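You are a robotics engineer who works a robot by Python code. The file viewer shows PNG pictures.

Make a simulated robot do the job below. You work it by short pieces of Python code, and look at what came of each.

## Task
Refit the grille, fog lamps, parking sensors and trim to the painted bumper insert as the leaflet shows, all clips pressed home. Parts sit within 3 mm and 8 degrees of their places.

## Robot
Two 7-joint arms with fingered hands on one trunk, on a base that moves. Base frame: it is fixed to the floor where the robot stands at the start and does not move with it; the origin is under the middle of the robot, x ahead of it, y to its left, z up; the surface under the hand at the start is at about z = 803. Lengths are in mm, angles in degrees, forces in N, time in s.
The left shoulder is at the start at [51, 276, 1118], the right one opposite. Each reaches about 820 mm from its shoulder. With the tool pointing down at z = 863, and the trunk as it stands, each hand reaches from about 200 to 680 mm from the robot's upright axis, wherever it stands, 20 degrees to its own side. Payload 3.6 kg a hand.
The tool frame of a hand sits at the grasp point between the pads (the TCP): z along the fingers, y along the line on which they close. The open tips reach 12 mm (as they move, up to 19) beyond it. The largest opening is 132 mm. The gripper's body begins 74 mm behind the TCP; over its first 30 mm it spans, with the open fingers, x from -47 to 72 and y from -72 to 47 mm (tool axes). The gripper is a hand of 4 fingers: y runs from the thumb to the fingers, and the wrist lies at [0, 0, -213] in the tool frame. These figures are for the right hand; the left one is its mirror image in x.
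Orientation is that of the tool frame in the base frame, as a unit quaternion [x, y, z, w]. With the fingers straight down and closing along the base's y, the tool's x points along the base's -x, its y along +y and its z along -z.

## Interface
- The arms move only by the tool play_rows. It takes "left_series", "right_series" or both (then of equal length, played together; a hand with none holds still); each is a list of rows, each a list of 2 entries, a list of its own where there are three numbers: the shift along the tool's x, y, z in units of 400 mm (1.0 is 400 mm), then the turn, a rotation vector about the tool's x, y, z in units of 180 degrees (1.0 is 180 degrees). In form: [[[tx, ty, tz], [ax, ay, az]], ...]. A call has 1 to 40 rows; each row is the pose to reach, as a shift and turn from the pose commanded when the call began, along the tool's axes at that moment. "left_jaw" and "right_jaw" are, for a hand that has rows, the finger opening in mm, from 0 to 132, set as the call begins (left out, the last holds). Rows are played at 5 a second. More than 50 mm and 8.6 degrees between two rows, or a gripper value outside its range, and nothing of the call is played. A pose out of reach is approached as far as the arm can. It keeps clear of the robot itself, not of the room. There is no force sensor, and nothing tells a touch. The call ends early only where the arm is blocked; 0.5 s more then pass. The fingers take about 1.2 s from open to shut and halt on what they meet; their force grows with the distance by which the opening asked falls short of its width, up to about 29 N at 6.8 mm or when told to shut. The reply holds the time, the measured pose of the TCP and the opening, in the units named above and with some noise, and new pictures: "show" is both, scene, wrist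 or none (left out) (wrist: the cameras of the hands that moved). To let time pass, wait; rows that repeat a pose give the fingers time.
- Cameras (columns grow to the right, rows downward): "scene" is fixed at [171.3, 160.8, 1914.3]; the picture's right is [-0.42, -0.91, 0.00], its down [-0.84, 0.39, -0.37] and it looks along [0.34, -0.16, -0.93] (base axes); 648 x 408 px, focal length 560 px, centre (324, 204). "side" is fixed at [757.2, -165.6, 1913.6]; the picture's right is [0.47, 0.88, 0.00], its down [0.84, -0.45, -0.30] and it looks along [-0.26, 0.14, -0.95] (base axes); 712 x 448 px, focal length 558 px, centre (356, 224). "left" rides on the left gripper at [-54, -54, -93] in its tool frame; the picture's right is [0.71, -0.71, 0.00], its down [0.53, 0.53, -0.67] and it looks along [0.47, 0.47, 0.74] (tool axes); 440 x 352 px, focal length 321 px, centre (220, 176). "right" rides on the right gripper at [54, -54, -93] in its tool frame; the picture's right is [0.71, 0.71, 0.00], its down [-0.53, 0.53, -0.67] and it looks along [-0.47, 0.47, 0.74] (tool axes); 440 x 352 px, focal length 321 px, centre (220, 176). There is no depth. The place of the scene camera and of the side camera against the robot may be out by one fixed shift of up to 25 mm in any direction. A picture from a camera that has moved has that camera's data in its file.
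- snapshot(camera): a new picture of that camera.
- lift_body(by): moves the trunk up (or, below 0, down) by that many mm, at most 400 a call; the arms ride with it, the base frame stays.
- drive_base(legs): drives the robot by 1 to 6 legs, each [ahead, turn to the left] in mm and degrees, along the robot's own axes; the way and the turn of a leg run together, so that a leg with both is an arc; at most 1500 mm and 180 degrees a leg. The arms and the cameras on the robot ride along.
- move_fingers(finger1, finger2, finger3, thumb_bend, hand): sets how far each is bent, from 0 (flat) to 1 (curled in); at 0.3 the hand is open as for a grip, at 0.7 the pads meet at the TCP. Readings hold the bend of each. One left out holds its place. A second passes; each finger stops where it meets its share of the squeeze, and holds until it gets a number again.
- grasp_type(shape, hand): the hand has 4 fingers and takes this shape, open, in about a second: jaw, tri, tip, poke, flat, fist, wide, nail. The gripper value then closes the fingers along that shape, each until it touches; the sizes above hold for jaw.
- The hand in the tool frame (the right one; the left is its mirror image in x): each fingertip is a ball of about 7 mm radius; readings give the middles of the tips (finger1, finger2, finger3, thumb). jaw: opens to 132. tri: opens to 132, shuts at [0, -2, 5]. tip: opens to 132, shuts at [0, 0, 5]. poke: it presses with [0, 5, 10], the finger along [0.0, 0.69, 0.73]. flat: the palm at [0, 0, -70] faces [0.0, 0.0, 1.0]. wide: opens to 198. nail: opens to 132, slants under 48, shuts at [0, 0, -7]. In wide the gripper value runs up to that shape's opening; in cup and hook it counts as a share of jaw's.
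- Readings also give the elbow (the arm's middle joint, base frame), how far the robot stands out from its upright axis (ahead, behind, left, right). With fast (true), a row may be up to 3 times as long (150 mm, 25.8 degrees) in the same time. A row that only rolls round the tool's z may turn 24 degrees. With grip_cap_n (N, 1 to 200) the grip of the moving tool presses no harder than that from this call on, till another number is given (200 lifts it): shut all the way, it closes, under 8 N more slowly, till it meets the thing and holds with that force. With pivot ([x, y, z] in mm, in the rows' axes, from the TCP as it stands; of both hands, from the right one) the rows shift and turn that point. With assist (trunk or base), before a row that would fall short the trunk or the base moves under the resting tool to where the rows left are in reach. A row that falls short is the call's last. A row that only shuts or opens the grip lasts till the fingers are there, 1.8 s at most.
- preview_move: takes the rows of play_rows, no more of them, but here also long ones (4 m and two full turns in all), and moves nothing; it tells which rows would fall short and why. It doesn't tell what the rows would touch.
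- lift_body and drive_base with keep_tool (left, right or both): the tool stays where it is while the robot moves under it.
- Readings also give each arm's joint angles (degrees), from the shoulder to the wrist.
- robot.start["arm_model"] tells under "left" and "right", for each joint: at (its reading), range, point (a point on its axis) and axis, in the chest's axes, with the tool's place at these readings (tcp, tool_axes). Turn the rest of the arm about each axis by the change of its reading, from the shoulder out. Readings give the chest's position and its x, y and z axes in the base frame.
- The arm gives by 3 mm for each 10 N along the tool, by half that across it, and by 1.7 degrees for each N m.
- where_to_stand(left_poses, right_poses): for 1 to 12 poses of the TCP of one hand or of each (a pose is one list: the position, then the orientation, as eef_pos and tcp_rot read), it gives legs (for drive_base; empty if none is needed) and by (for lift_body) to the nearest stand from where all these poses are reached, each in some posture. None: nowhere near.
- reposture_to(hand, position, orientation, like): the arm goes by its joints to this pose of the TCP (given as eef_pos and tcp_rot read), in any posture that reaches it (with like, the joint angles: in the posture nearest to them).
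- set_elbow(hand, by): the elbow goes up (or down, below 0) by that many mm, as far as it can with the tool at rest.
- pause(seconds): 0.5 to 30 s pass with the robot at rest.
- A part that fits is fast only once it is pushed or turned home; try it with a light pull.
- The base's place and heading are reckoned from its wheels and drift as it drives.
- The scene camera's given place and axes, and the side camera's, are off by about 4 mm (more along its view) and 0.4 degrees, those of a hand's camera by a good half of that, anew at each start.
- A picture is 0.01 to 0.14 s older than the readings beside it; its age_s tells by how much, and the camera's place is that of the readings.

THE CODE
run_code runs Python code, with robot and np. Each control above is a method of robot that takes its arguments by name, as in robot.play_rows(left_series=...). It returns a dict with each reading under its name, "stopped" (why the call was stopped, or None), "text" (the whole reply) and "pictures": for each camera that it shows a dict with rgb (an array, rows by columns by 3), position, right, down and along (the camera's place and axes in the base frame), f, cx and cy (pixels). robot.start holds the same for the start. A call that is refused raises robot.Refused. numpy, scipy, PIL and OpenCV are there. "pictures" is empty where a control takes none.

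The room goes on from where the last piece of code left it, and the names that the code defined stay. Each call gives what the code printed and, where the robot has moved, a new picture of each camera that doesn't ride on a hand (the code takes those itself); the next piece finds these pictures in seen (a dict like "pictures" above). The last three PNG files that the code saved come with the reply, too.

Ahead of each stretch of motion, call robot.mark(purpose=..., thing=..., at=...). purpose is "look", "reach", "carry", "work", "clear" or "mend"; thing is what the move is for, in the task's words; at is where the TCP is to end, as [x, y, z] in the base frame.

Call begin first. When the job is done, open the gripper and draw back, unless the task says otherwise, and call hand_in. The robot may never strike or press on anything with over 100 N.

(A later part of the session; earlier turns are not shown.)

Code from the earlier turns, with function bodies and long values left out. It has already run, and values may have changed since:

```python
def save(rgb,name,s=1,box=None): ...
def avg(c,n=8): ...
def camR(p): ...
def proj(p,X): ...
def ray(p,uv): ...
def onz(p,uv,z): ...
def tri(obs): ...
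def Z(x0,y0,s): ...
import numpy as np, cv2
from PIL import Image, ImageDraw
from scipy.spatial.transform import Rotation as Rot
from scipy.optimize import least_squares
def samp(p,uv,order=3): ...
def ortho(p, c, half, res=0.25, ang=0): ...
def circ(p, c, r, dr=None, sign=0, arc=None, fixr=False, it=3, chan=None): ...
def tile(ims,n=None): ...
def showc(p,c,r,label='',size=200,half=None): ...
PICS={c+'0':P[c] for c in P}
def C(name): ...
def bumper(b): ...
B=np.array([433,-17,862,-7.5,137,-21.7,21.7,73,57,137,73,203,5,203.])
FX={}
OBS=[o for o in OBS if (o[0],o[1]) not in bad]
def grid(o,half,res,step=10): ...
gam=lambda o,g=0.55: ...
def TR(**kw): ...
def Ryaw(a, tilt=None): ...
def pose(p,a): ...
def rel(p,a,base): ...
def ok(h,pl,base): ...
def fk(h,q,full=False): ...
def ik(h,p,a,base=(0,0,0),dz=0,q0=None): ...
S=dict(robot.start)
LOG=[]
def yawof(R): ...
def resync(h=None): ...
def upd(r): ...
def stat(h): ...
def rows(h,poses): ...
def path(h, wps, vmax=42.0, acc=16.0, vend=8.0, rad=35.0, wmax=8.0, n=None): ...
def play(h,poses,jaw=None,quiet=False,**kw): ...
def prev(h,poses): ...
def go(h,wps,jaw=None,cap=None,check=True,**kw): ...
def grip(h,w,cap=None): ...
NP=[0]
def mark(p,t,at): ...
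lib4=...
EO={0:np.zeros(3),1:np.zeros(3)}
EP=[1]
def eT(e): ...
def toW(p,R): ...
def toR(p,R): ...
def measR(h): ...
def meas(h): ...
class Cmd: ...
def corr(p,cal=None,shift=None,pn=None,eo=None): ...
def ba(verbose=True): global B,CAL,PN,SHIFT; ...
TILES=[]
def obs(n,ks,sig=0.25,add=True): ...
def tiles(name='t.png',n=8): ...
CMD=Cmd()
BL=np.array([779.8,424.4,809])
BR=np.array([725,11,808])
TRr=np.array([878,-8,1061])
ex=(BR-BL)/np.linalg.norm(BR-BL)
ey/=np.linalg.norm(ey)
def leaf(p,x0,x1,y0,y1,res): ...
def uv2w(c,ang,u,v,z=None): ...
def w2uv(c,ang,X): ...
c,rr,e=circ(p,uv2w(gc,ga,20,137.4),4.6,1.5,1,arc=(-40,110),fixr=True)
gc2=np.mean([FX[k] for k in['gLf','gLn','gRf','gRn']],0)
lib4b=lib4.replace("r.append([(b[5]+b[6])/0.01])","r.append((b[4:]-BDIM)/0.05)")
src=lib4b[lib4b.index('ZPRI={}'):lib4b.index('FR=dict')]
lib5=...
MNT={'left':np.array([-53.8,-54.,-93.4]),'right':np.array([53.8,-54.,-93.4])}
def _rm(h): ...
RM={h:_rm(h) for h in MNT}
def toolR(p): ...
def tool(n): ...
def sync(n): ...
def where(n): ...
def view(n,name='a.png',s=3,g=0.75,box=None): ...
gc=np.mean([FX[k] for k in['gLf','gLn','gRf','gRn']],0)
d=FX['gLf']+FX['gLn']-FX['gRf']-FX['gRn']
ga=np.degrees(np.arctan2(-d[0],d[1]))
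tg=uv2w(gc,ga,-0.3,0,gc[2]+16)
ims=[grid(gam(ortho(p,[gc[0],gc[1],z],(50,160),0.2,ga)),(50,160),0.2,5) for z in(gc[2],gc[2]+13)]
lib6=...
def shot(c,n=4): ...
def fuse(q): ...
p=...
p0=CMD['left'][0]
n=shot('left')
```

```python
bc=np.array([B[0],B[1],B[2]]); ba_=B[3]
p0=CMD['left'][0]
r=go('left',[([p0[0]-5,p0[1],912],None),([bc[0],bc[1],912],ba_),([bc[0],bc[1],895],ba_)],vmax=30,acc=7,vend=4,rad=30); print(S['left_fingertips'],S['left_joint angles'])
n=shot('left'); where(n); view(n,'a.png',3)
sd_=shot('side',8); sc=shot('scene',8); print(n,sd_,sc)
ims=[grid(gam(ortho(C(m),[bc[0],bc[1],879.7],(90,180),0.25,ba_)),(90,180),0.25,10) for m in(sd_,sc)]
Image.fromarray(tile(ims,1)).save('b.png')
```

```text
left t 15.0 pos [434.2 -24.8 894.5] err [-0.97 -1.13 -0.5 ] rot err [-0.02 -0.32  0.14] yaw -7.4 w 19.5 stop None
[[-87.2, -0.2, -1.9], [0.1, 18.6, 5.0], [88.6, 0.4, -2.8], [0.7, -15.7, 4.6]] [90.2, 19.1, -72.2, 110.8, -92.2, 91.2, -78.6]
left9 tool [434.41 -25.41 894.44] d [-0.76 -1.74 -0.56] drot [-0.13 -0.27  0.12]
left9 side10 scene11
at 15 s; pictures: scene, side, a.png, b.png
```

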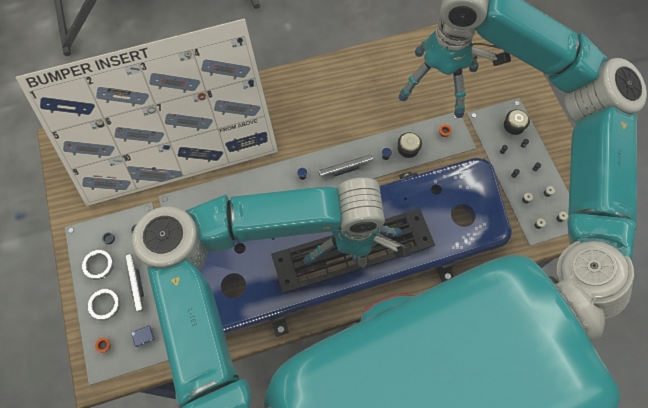

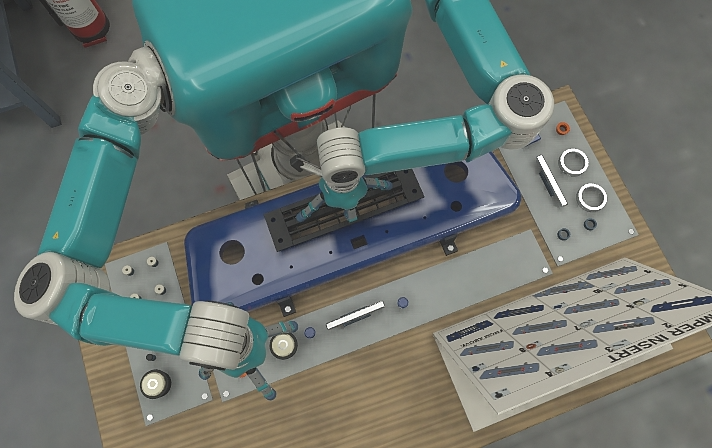

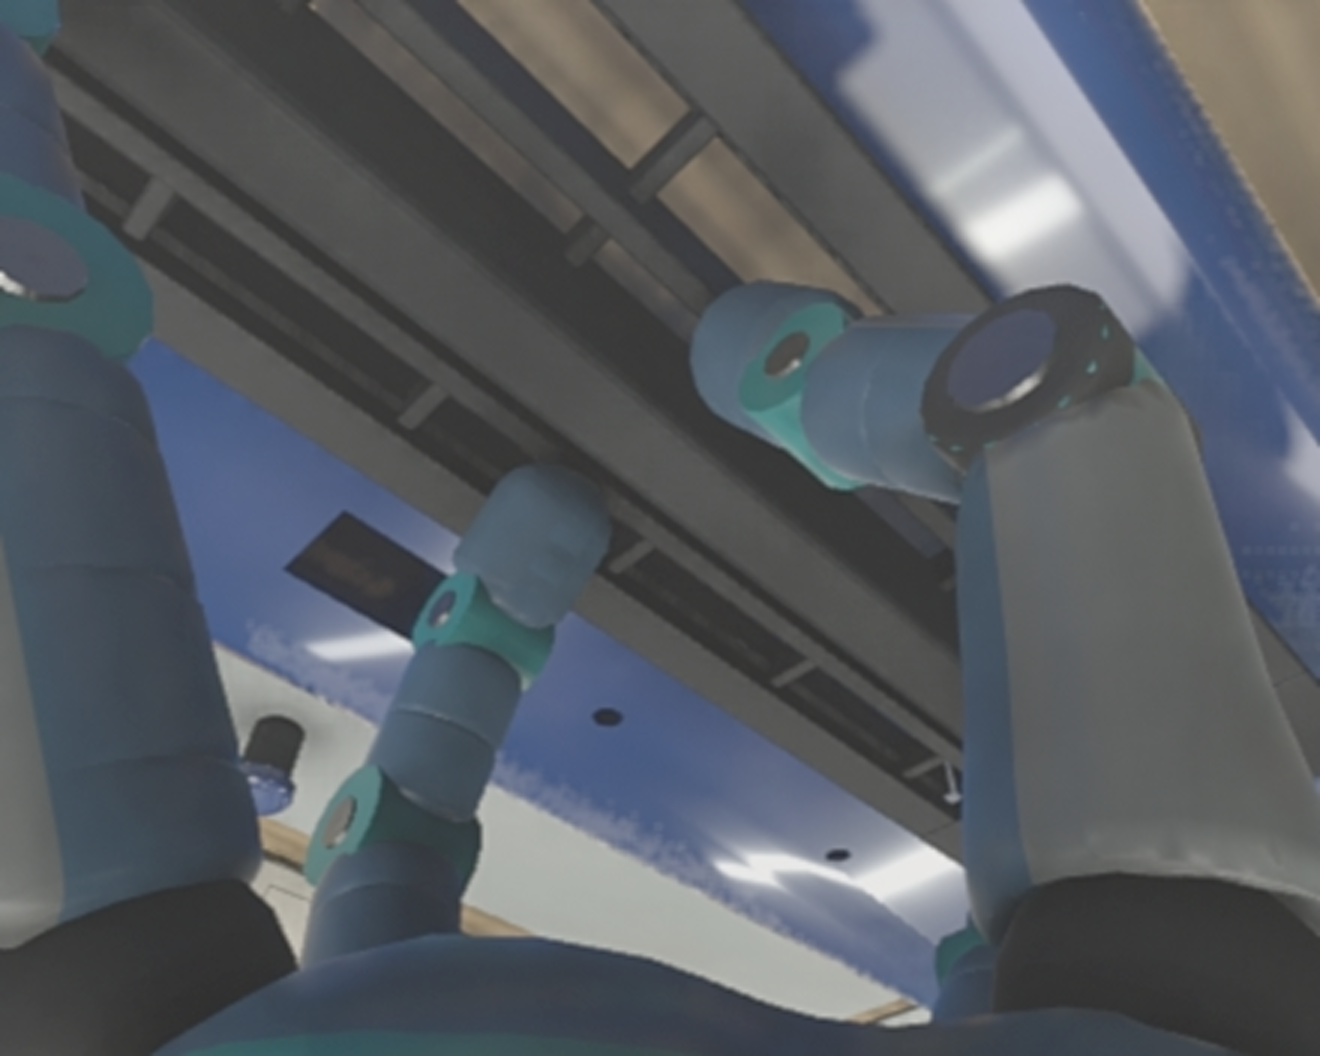

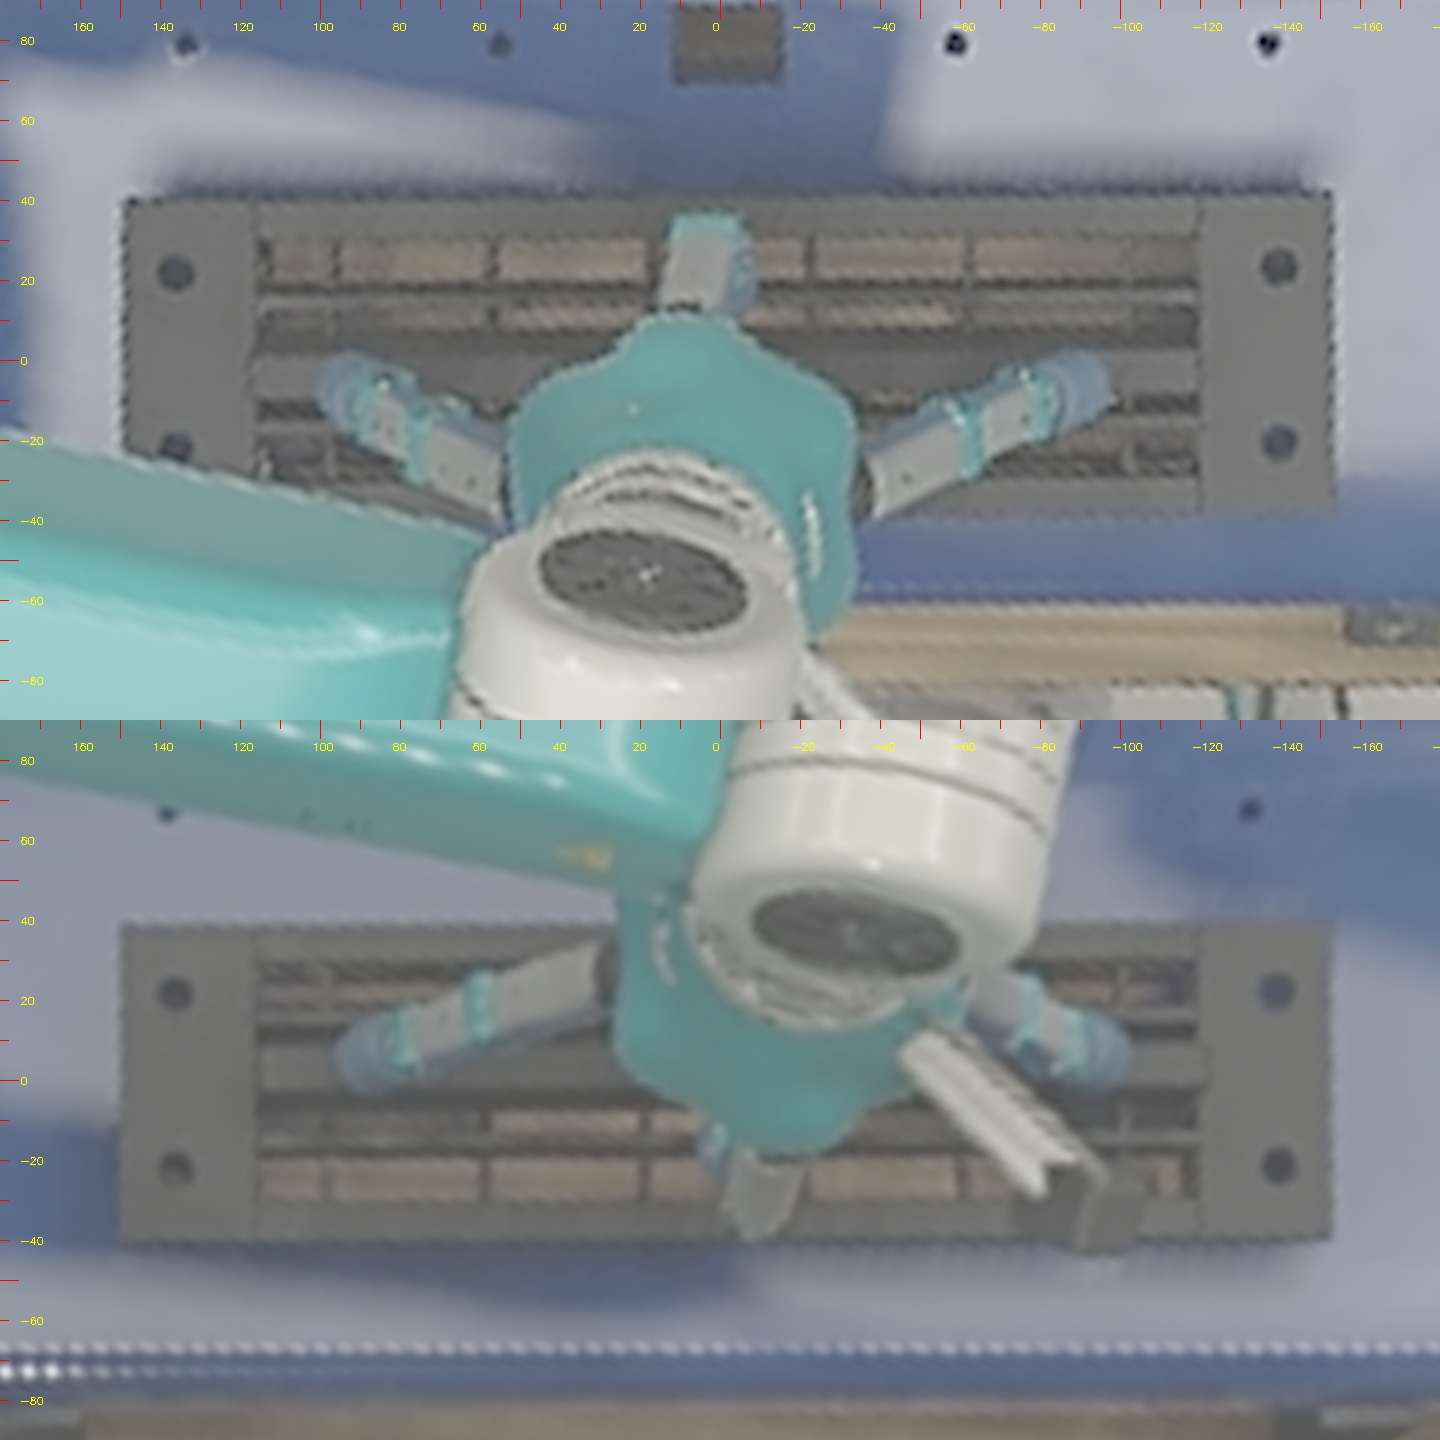

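```python
def grille_pose(sd_,sc,z,which=None):
    ob=[]
    for nm,(u,v) in dict(Lf=(22,138),Ln=(-22,138),Rf=(22,-138),Rn=(-22,-138)).items():
        for m in(sd_,sc):
            if which and (nm,m) in which: continue
            c,rr,e=circ(C(m),uv2w(bc,ba_,u+G0[0],v+G0[1],z),4.5,2.5,1)
            print(nm,m,w2uv(bc,ba_,c)-[u,v],round(rr,2),round(e,2)); ob.append((C(m),proj(C(m),c),u,v))
    def f(x):
        return np.concatenate([proj(p,uv2w(uv2w(bc,ba_,x[0],x[1]),ba_+x[3],u,v,x[2]+x[4]*v/138))-uv for p,uv,u,v in ob])
    s=least_squares(f,[0,0,z,0,0]); print('u,v,z,yaw,tilt',s.x,np.abs(s.fun).max()); return s.x
G0=(0.3,-1.6)
gp=grille_pose(sd_,sc,879.7,[('Ln',sd_)])
obs('left9',['sLi','sLo']); tiles()
ba()
p=C('left9')
ims=[grid(gam(ortho(p,uv2w(bc,ba_,20,0,z),(75,160),0.2,ba_)),(75,160),0.2,5) for z in(gp[2],B[2])]
Image.fromarray(tile(ims,1)).save('b.png')
```

```text
Lf side10 [-0.44 -2.01] 4.64 0.14
Lf scene11 [-0.63 -1.84] 4.34 0.1
Ln scene11 [-0.67 -2.01] 4.52 0.13
Rf side10 [ 1.29 -1.83] 4.72 0.12
Rf scene11 [ 0.3 -1.3] 4.58 0.09
Rn side10 [ 1.2  -1.91] 4.49 0.11
Rn scene11 [ 0.41 -1.74] 4.47 0.09
u,v,z,yaw,tilt [  0.11  -1.94 878.75   0.27   0.51] 0.05715239464234401
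left9 sLi d [-0.35 -0.48] r 3.17 e 0.05 
left9 sLo d [-0.07  0.04] r 2.98 e 0.05 
scene [ 0.28  0.91 -1.33  0.02 -0.15  0.12] [2.32 2.68 3.95 0.16 0.12 0.1 ]
side [ 0.17  1.14  0.55 -0.21 -0.19  0.09] [2.33 2.69 3.88 0.19 0.13 0.1 ]
left [ 0.74  0.76  2.76  0.07  0.03 -0.06] [0.81 1.09 1.25 0.14 0.14 0.11]
right [-0.25 -0.08 -1.73  0.11 -0.06 -0.01] [1.   1.15 1.44 0.13 0.13 0.14]
EO {0: array([0.08, 0.41, 0.11]), 1: array([0., 0., 0.])} B [434.79 -23.74 860.05  -7.52 138.   -22.    22.    74.    58.   138.    74.   205.     6.   235.  ] sd [0.75 0.62 1.53 0.11] cost 7.2 271
big []
pn {'left5': [-0.03, 0.05, 0.03, 0.0, 0.0, 0.0], 'left9': [0.13, 0.07, -0.07, -0.01, -0.0, -0.0], 'right0': [-0.05, -0.02, 0.24, 0.01, 0.0, 0.01], 'right2': [0.02, -0.06, -0.17, -0.03, 0.0, -0.01]}
at 15 s; pictures: t.png, b.png
```

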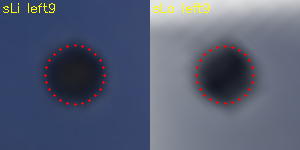

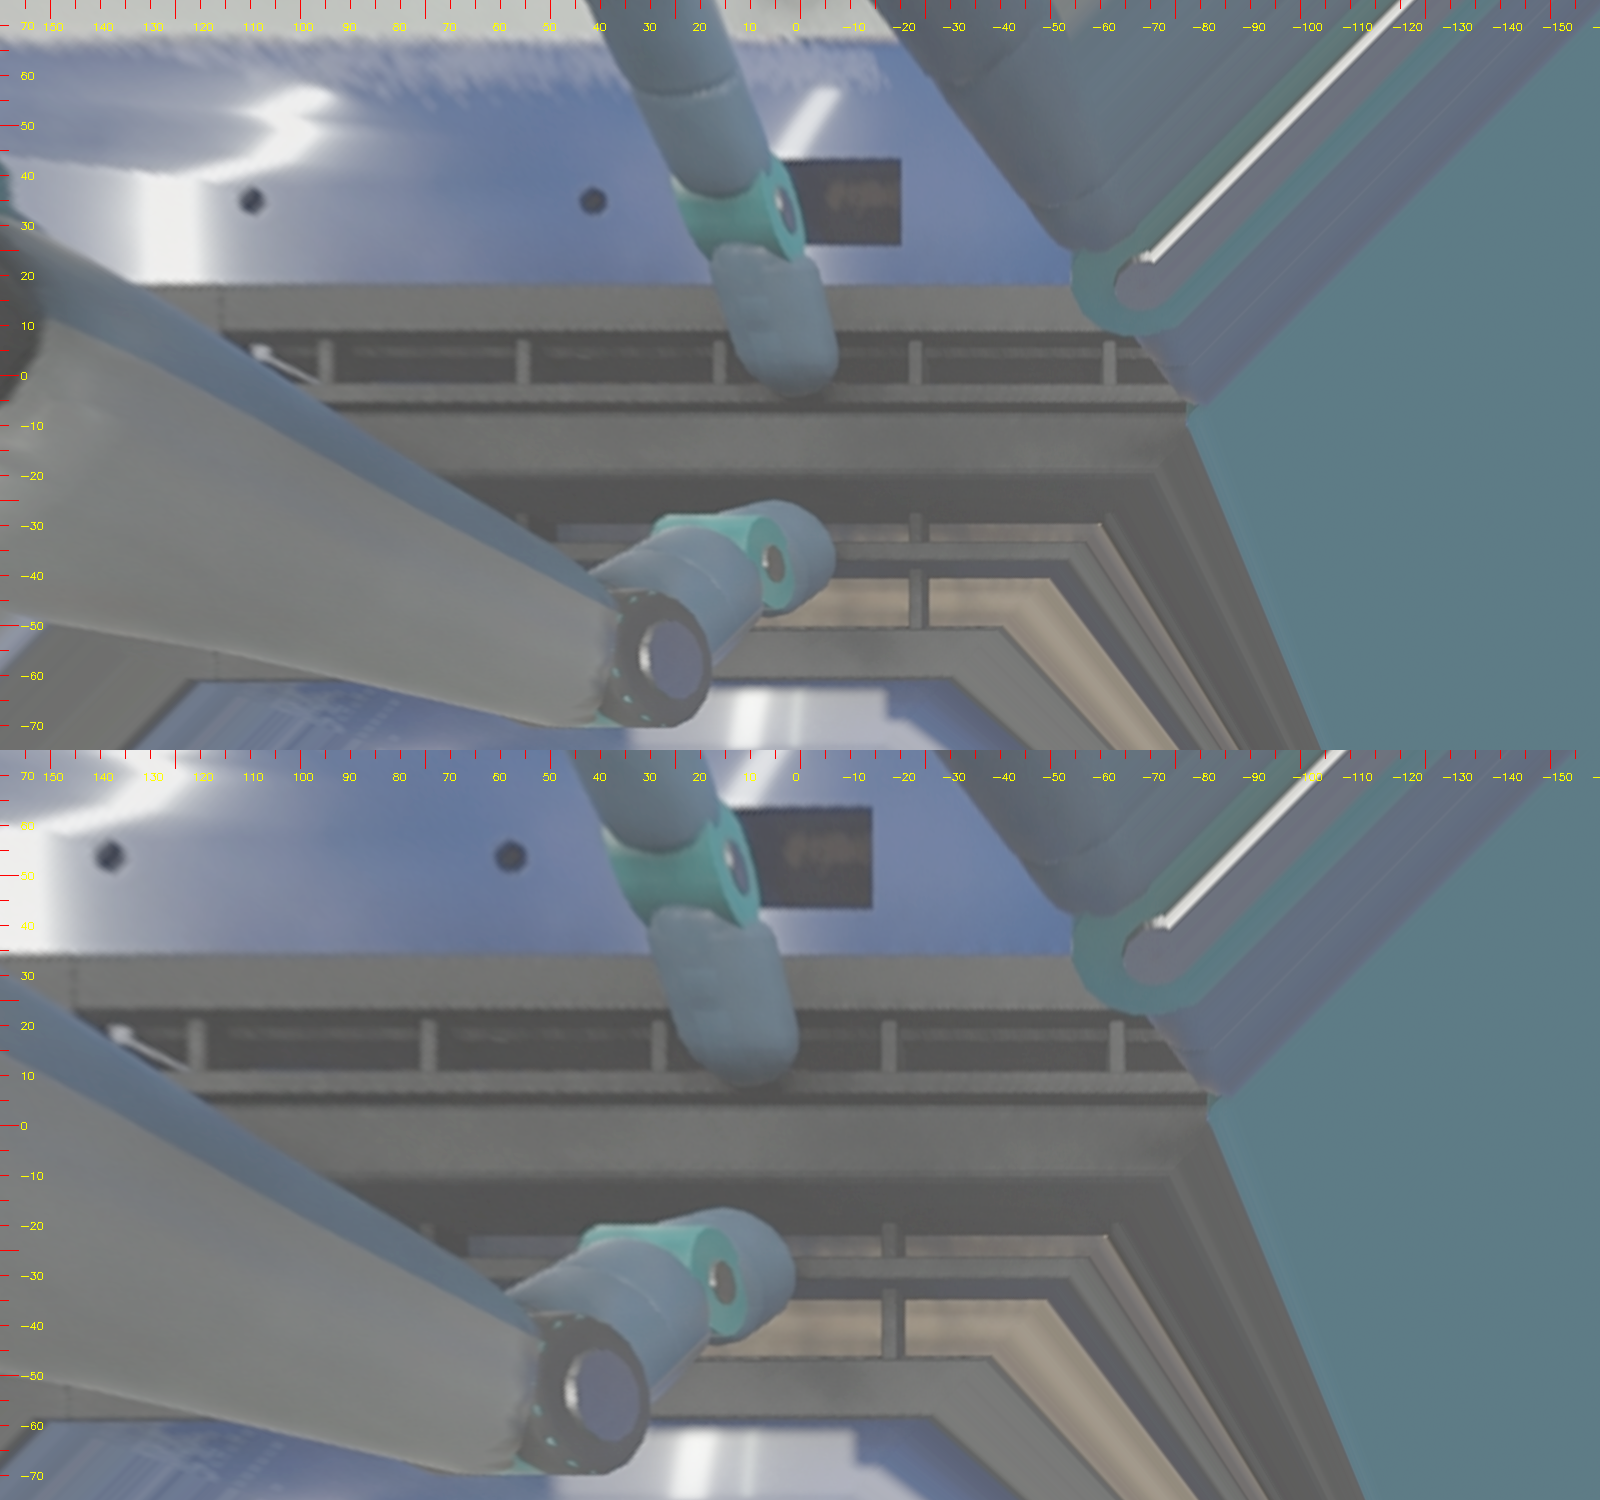

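```python
def nudge(h,d,dyaw=0,n=None,step=4.,**kw):
    p0,R0=CMD[h]; d=np.array(d,float); n=n or max(1,int(np.ceil(np.linalg.norm(d)/step)))
    return play(h,[(p0+d*(i+1)/n,Rot.from_rotvec([0,0,np.radians(dyaw)*(i+1)/n]).as_matrix()@R0) for i in range(n)],**kw)
def duv(u,v,z=0): return uv2w([0,0,0],B[3],u,v,z)
bc=np.array([B[0],B[1],B[2]]); ba_=B[3]
nudge('left',duv(0,1.95,-4.5),-0.27,n=2)
sd_=shot('side',8); sc=shot('scene',8); G0=(0,0)
gp=grille_pose(sd_,sc,874.3,[('Ln',sd_)])
```

```text
left t 15.7 pos [435.6 -21.9 889.6] err [ 0.18 -0.17 -0.9 ] rot err [-0.02 -0.32  0.41] yaw -7.4 w 19.5 stop None
Lf side12 [-0.34  1.04] 4.6 0.17
Lf scene13 [-0.16  0.97] 4.56 0.15
Ln scene13 [0.05 0.53] 4.6 0.15
Rf side12 [1.49 0.98] 4.58 0.15
Rf scene13 [0.89 1.19] 4.37 0.13
Rn side12 [1.26 0.68] 4.58 0.17
Rn scene13 [0.92 0.86] 4.47 0.1
u,v,z,yaw,tilt [  0.46   0.79 874.16   0.28   0.65] 0.08508137238266045
at 16 s; pictures: scene, side
```

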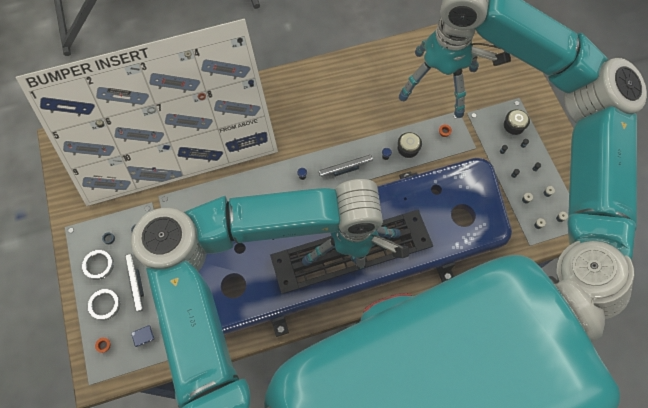

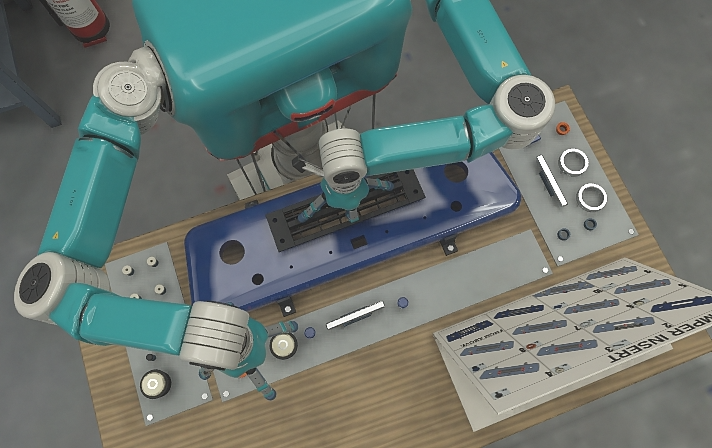

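```python
p0,R0=CMD['left']; Rz=Rot.from_rotvec([0,0,np.radians(-0.3)]).as_matrix()
d=duv(-0.4,-0.6)
play('left',[(p0+d+[0,0,z],Rz@R0) for z in(-0.7,-2.5,-5,-8)])
sd_=shot('side',8); sc=shot('scene',8); G0=(0,0)
gp=grille_pose(sd_,sc,866.3,[('Ln',sd_)])
n=shot('left'); where(n); view(n,'a.png',2); print(S['left_fingertips'])
```

```text
left t 17.1 pos [434.4 -24.1 881.7] err [-0.55 -1.82 -0.8 ] rot err [-0.1  -0.24  0.07] yaw -8.0 w 19.5 stop None
Lf side14 [ 0.   -0.33] 4.87 0.32
Lf scene15 [ 0.26 -0.59] 4.51 0.11
Ln scene15 [ 0.3  -0.54] 4.66 0.18
Rf side14 [-0.08 -0.85] 4.68 0.28
Rf scene15 [-0.67 -0.26] 4.62 0.19
Rn side14 [-0.44 -0.54] 4.65 0.2
Rn scene15 [-0.5  -0.46] 4.82 0.13
u,v,z,yaw,tilt [ -0.15  -0.58 866.32  -0.12   0.6 ] 0.12350297874229454
left16 tool [435.   -24.18 881.52] d [ 0.06 -1.91 -0.98] drot [-0.16 -0.16  0.12]
[[-87.2, -0.2, -1.9], [0.1, 18.6, 5.0], [86.9, 0.1, -2.2], [0.7, -15.7, 4.6]]
at 17 s; pictures: scene, side, a.png
```

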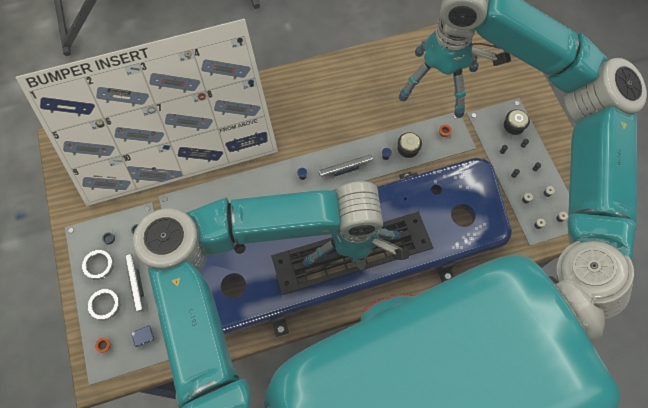

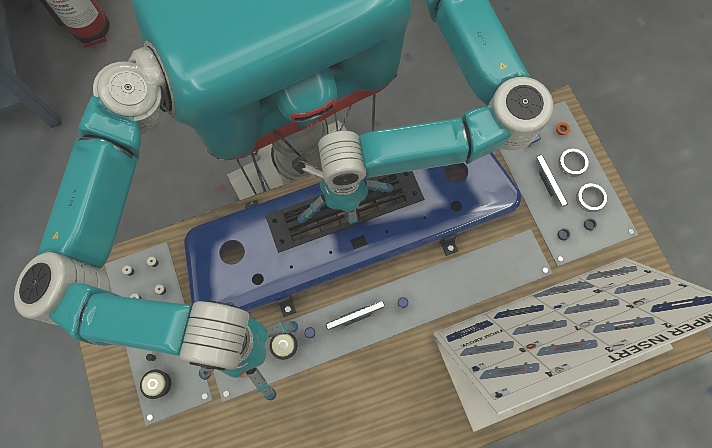

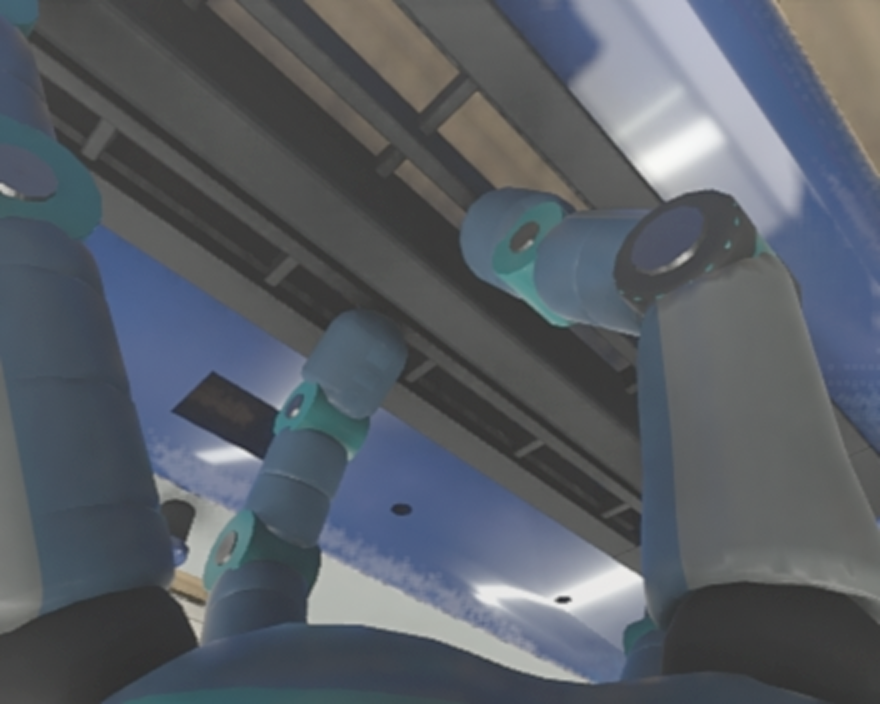

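```python
mark('work','grille',CMD['left'][0]-[0,0,4])
nudge('left',duv(0.1,0.4,-10),0,n=4)
print(S['left_fingertips'])
sd_=shot('side',8); sc=shot('scene',8); G0=(0,0)
gp=grille_pose(sd_,sc,863.3,[('Ln',sd_)])
n=shot('left'); where(n); view(n,'a.png',2)
```

```text
STOPPED stopped in row 3 (left hand): the arm was blocked; the commanded pose is now the measured one t: 18.1
left_eef_pos: [435.8, -24.3, 883.8]
left_tcp_rot: [0.754, 0.657, 0.003, 0.008]
left_width: 7.1
left_shape: tip
left_bend: [0.18, 0.75, 0.19, 0.76]
left_fingertips: [[-84.2, -0.3, -0.1], [0.2, 2.5, -0.3], [83.8, 0.7, -0.1], [-0.2, -1.5, -1.6]]
left_joint angles: [89.2, 19.2, -73.4, 111.1, -94.1, 90.2, -78.9]
left_elbow: [498.4, 256.5, 1096.2]
right_eef_pos: [617.9, -283.8, 1028.3]
right_tcp_rot: [-0.001, 1.0, 0.0, -0.001]
right_width: 131.8
right_shape: jaw
right_bend: [0.3, 0.3, 0.3, 0.3
left t 18.1 pos [435.8 -24.3 883.8] err [ 0.7  -2.41 11.3 ] rot err [-0.47 -0.86  0.23] yaw -7.9 w 7.1 stop stopped in row 3 (left hand): the arm was blocked; the commanded pose is now the measured one
[[-84.2, -0.3, -0.1], [0.2, 2.5, -0.3], [83.8, 0.7, -0.1], [-0.2, -1.5, -1.6]]
Lf side17 [ 0.06 -0.01] 4.7 0.11
Lf scene18 [ 0.99 -0.48] 4.43 0.08
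Ln scene18 [ 1.16 -0.24] 4.92 0.23
Rf side17 [ 0.   -0.49] 4.62 0.2
Rf scene18 [ 0.9 -1. ] 4.54 0.1
Rn side17 [-0.22 -0.82] 4.86 0.15
Rn scene18 [ 0.68 -1.3 ] 4.4 0.19
u,v,z,yaw,tilt [  0.48  -0.52 865.08  -0.04   0.04] 0.1829990693685204
left19 tool [436.1  -24.7  884.25] d [ 1.   -2.81 11.75] drot [-0.48 -0.81  0.21]
at 18 s; pictures: scene, side, a.png
```

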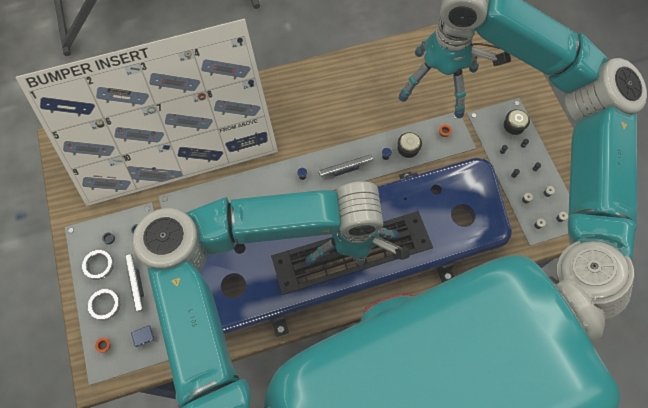

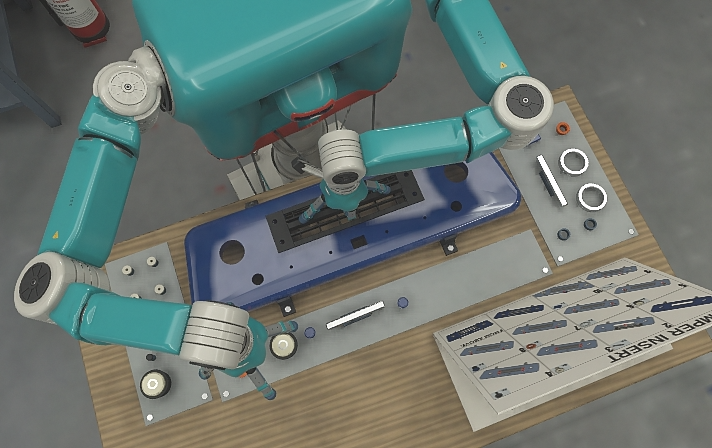

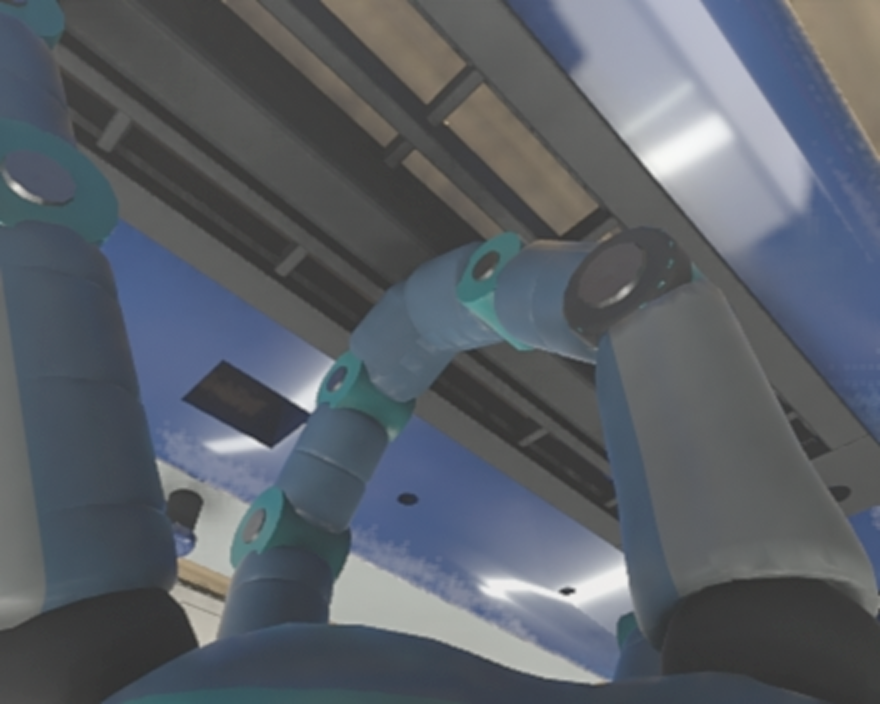

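```python
print(LOG[-1]['text'])
resync('left')
obs('left19',['sLi','sLo']); obs('left16',['sLi','sLo']); tiles()
ba()
bc=np.array([B[0],B[1],B[2]]); ba_=B[3]
p=C('left19')
ims=[grid(gam(ortho(p,uv2w(bc,ba_,20,0,z),(75,160),0.2,ba_)),(75,160),0.2,5) for z in(B[2]+4,B[2])]
Image.fromarray(tile(ims,1)).save('b.png')
ims=[grid(gam(ortho(C(m),[bc[0],bc[1],bc[2]+4],(60,180),0.25,ba_)),(60,180),0.25,10) for m in(sd_,sc)]
Image.fromarray(tile(ims,1)).save('c.png')
```

```text
t: 18.1
left_eef_pos: [435.8, -24.3, 883.8]
left_tcp_rot: [0.754, 0.657, 0.003, 0.008]
left_width: 7.1
left_shape: tip
left_bend: [0.18, 0.75, 0.19, 0.76]
left_fingertips: [[-84.2, -0.3, -0.1], [0.2, 2.5, -0.3], [83.8, 0.7, -0.1], [-0.2, -1.5, -1.6]]
left_joint angles: [89.2, 19.2, -73.4, 111.1, -94.1, 90.2, -78.9]
left_elbow: [498.4, 256.5, 1096.2]
right_eef_pos: [617.9, -283.8, 1028.3]
right_tcp_rot: [-0.001, 1.0, 0.0, -0.001]
right_width: 131.8
right_shape: jaw
right_bend: [0.3, 0.3, 0.3, 0.3]
right_fingertips: [[71.7, -0.4, 5.3], [-0.2, 71.9, 4.9], [-72.4, 0.2, 4.8], [0.1, -73.0, 4.5]]
right_joint angles: [76.6, 57.9, -41.1, 93.8, 91.1, -115.4, -38.6]
right_elbow: [435.1, -467.9, 1117.5]
left joints allow a turn about the tool's z of: [90.0, -250.0]
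trunk travel left (down, up): [-374.0, 302.0]
robot x, y, heading: [126.4, -2.4, 0.1]
stands out: [565.0, 257.0, 348.0, 546.0]
chest position: [145.9, -0.6, 1096.1]
chest axes: [[0.9987, 0.0012, -0.0508], [-0.0012, 1.0, 0.0], [0.0508, 0.0001, 0.9987]]
stopped in row 3 (left hand): the arm was blocked; the commanded pose is now the measured one
left19 sLi d [-0.53 -0.49] r 3.17 e 0.05 
left19 sLo d [-0.32 -0.71] r 2.79 e 0.09 
left16 sLi d [-0.29 -1.04] r 3.17 e 0.05 
left16 sLo d [ 0.04 -1.36] r 2.73 e 0.09 
scene [ 0.32  0.92 -1.32  0.03 -0.17  0.12] [2.32 2.68 3.95 0.16 0.12 0.1 ]
side [ 0.2   1.15  0.53 -0.22 -0.17  0.08] [2.32 2.69 3.88 0.19 0.13 0.1 ]
left [ 0.77  0.9   2.67  0.11  0.04 -0.1 ] [0.75 1.06 1.21 0.13 0.13 0.11]
right [-0.37 -0.2  -1.58  0.1  -0.06 -0.03] [0.98 1.14 1.43 0.13 0.13 0.14]
EO {0: array([0.08, 0.34, 0.11]), 1: array([0., 0., 0.])} B [434.88 -23.85 859.84  -7.52 138.   -22.    22.    74.    58.   138.    74.   205.     6.   235.  ] sd [0.68 0.55 1.51 0.11] cost 8.4 291
big []
pn {'left5': [0.05, -0.03, -0.0, -0.0, -0.0, -0.0], 'left9': [0.2, -0.1, -0.22, -0.02, 0.0, -0.02], 'right0': [-0.04, -0.01, 0.22, 0.01, 0.0, 0.01], 'right2': [0.02, -0.09, -0.17, -0.03, 0.0, -0.01]}
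at 18 s; pictures: t.png, b.png, c.png
```

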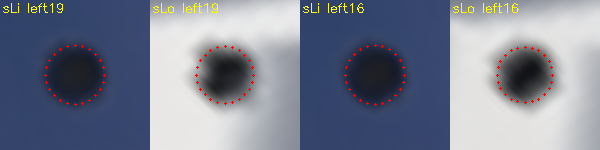

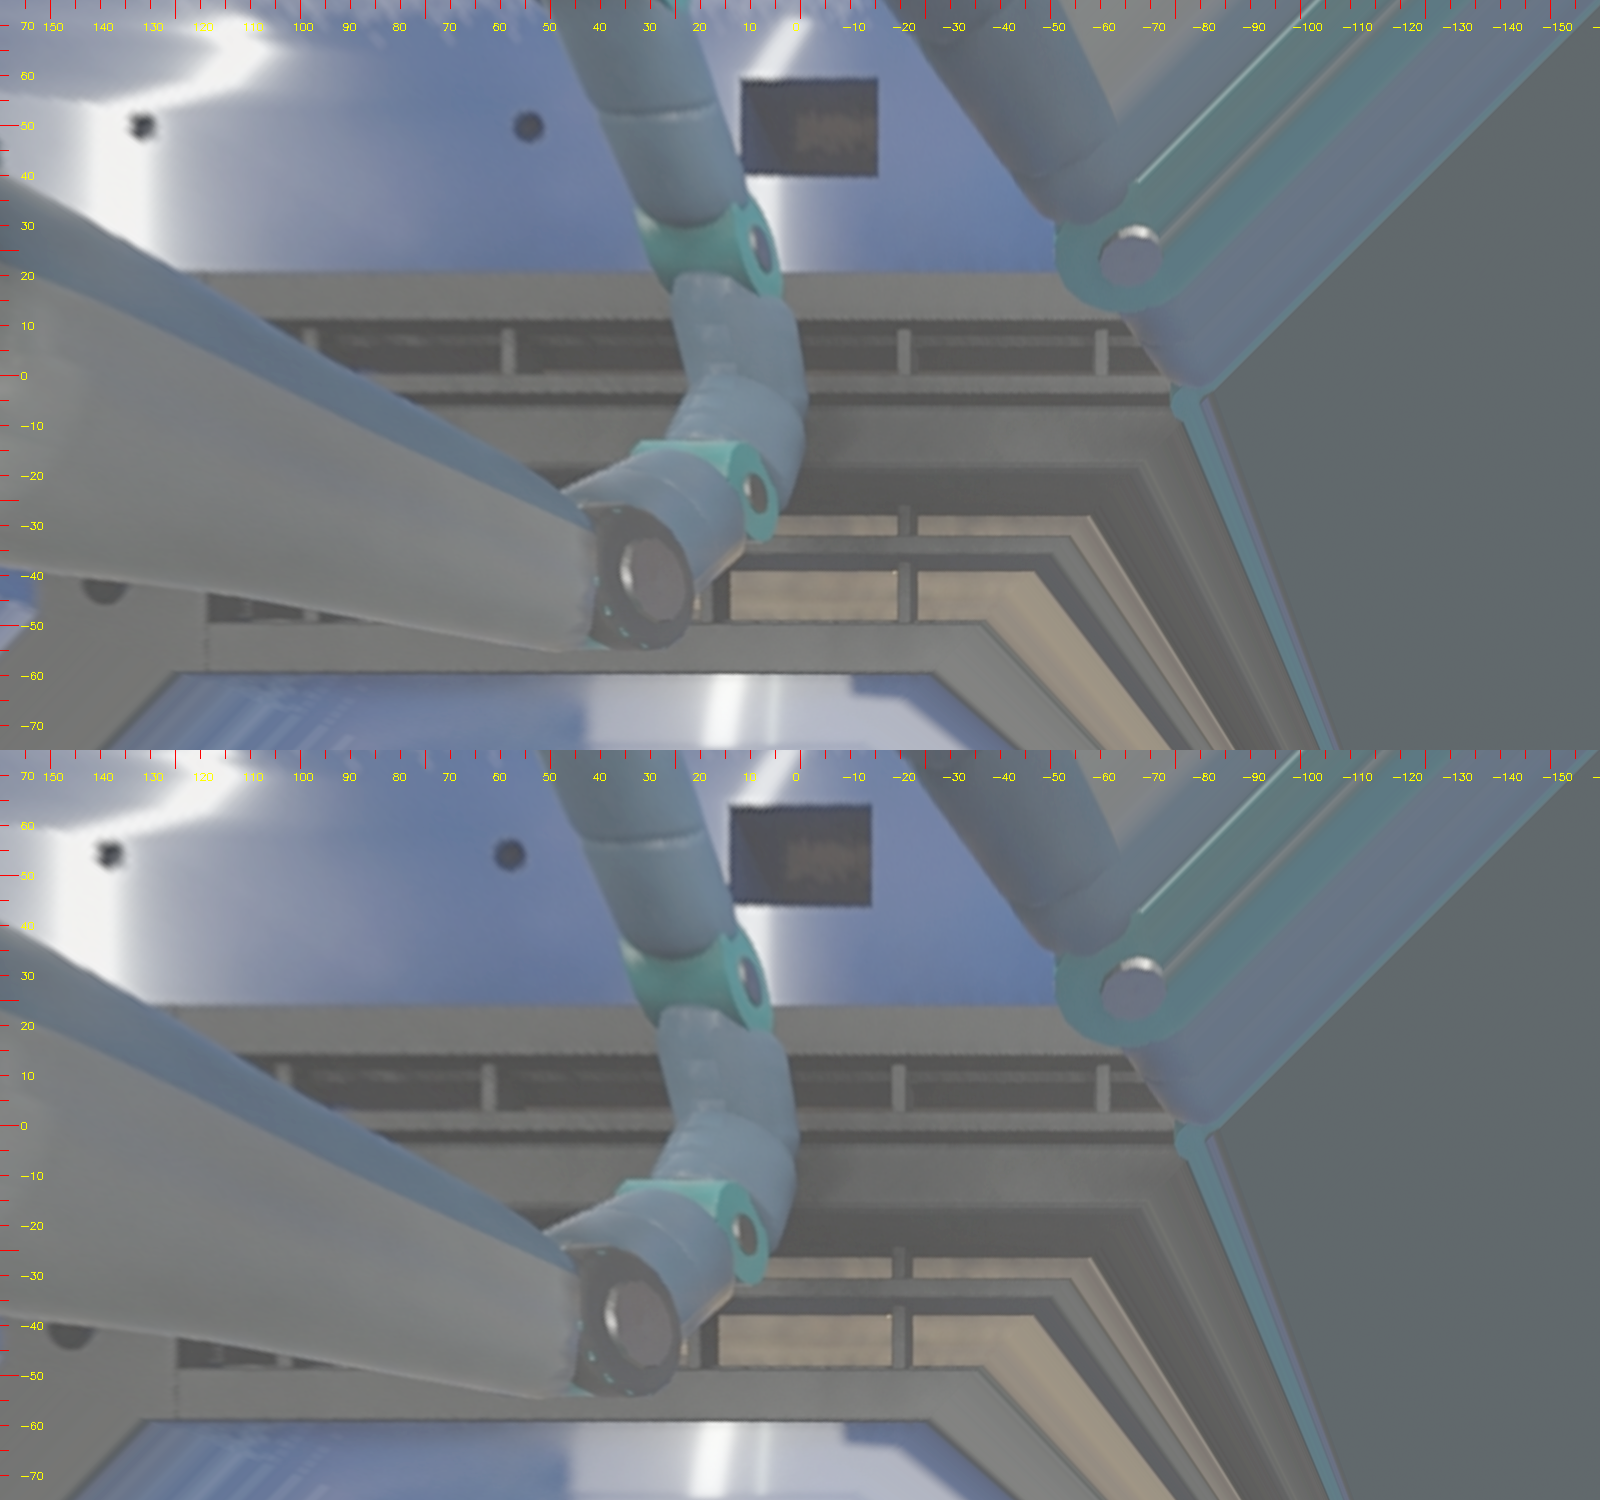

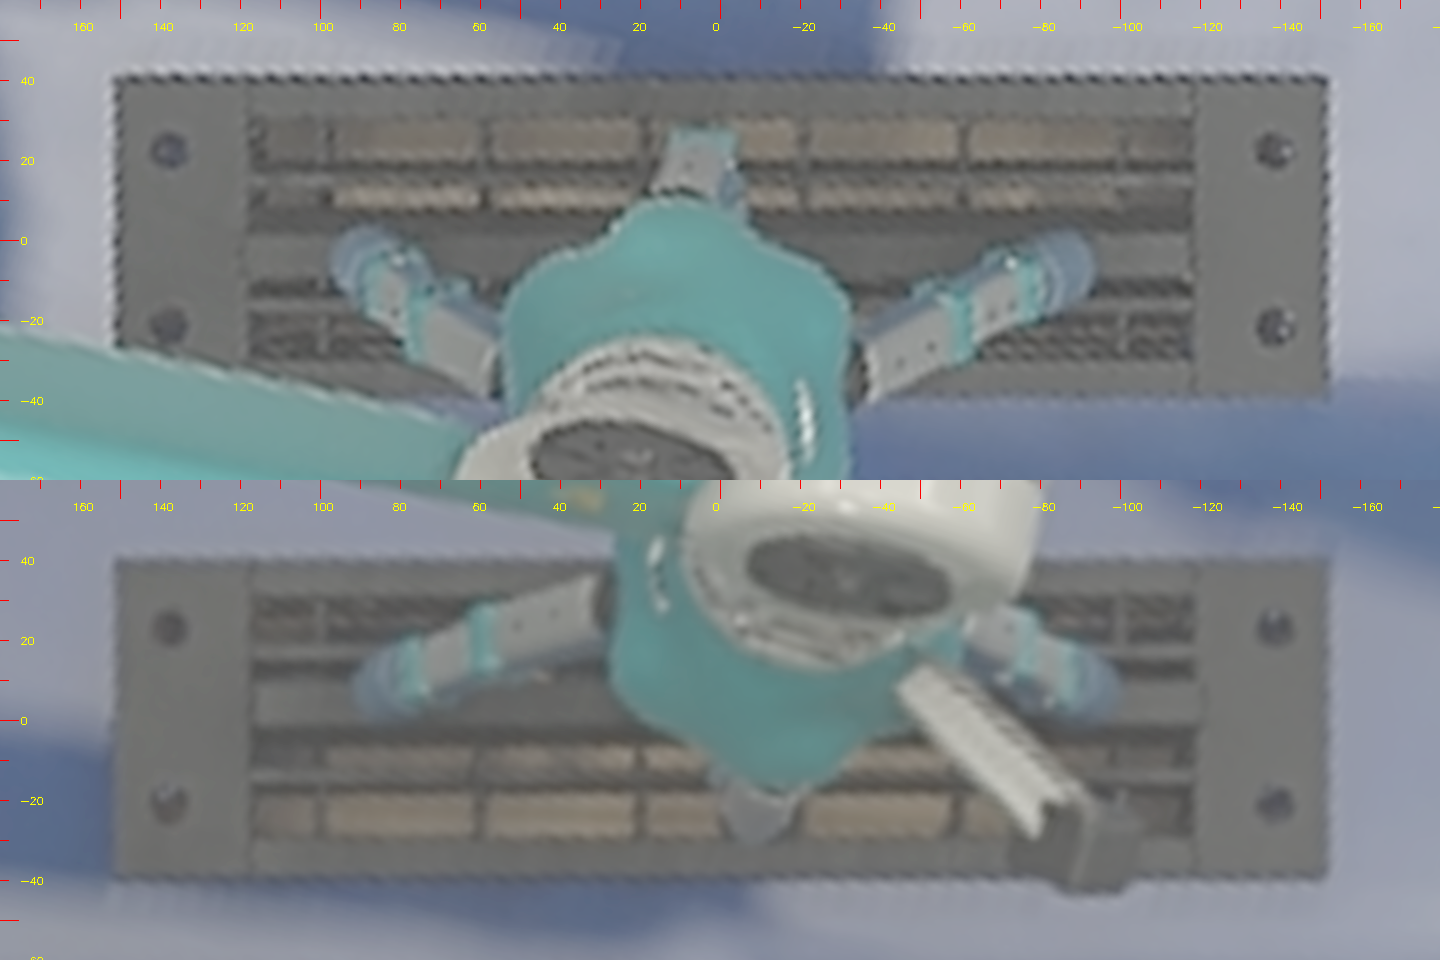

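```python
p0,R0=CMD['left']; print(p0)
tg=np.array([B[0],B[1],p0[2]])
Rt=Ryaw(B[3]); E=Rot.from_matrix(Rt@R0.T).as_rotvec()
ps=[(p0+[0,0,-1.25*(i+1)],Rot.from_rotvec(E*(i+1)/4).as_matrix()@R0) for i in range(4)]
r=play('left',ps); print(S['left_fingertips'])
if r['stopped']: resync('left')
n=shot('left'); where(n); obs(n,['sLi'],add=False); TILES.clear()
if not r['stopped']:
    r=nudge('left',[0,0,-4],n=4); print(S['left_fingertips'])
    if r['stopped']: resync('left')
    n=shot('left'); where(n); obs(n,['sLi'],add=False); TILES.clear()
view(n,'a.png',2)
```

```text
[435.8 -24.3 883.8]
left t 19.4 pos [433.9 -24.9 885.3] err [-1.9 -0.6  6.5] rot err [-0.1  -0.24  0.06] yaw -7.5 w 4.3 stop None
[[-82.8, 0.1, 0.9], [-0.1, 2.6, 0.4], [78.8, -0.8, 2.7], [0.0, -1.6, 0.9]]
left20 tool [434.29 -24.72 885.95] d [-1.51 -0.42  7.15] drot [-0.13 -0.19 -0.  ]
left20 sLi d [-1.69 -0.16] r 3.19 e 0.05 
left t 20.5 pos [433.9 -24.9 885.1] err [-1.9 -0.6 10.3] rot err [-0.18 -0.31  0.06] yaw -7.5 w 4.5 stop None
[[-82.8, 0.1, 0.9], [-0.1, 2.6, 0.4], [78.8, -0.8, 2.7], [0.0, -1.6, 0.9]]
left21 tool [434.8  -24.81 885.62] d [-1.   -0.51 10.82] drot [-0.2  -0.27  0.02]
left21 sLi d [-1.52 -0.44] r 3.16 e 0.05
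at 21 s; pictures: scene, side, a.png
```

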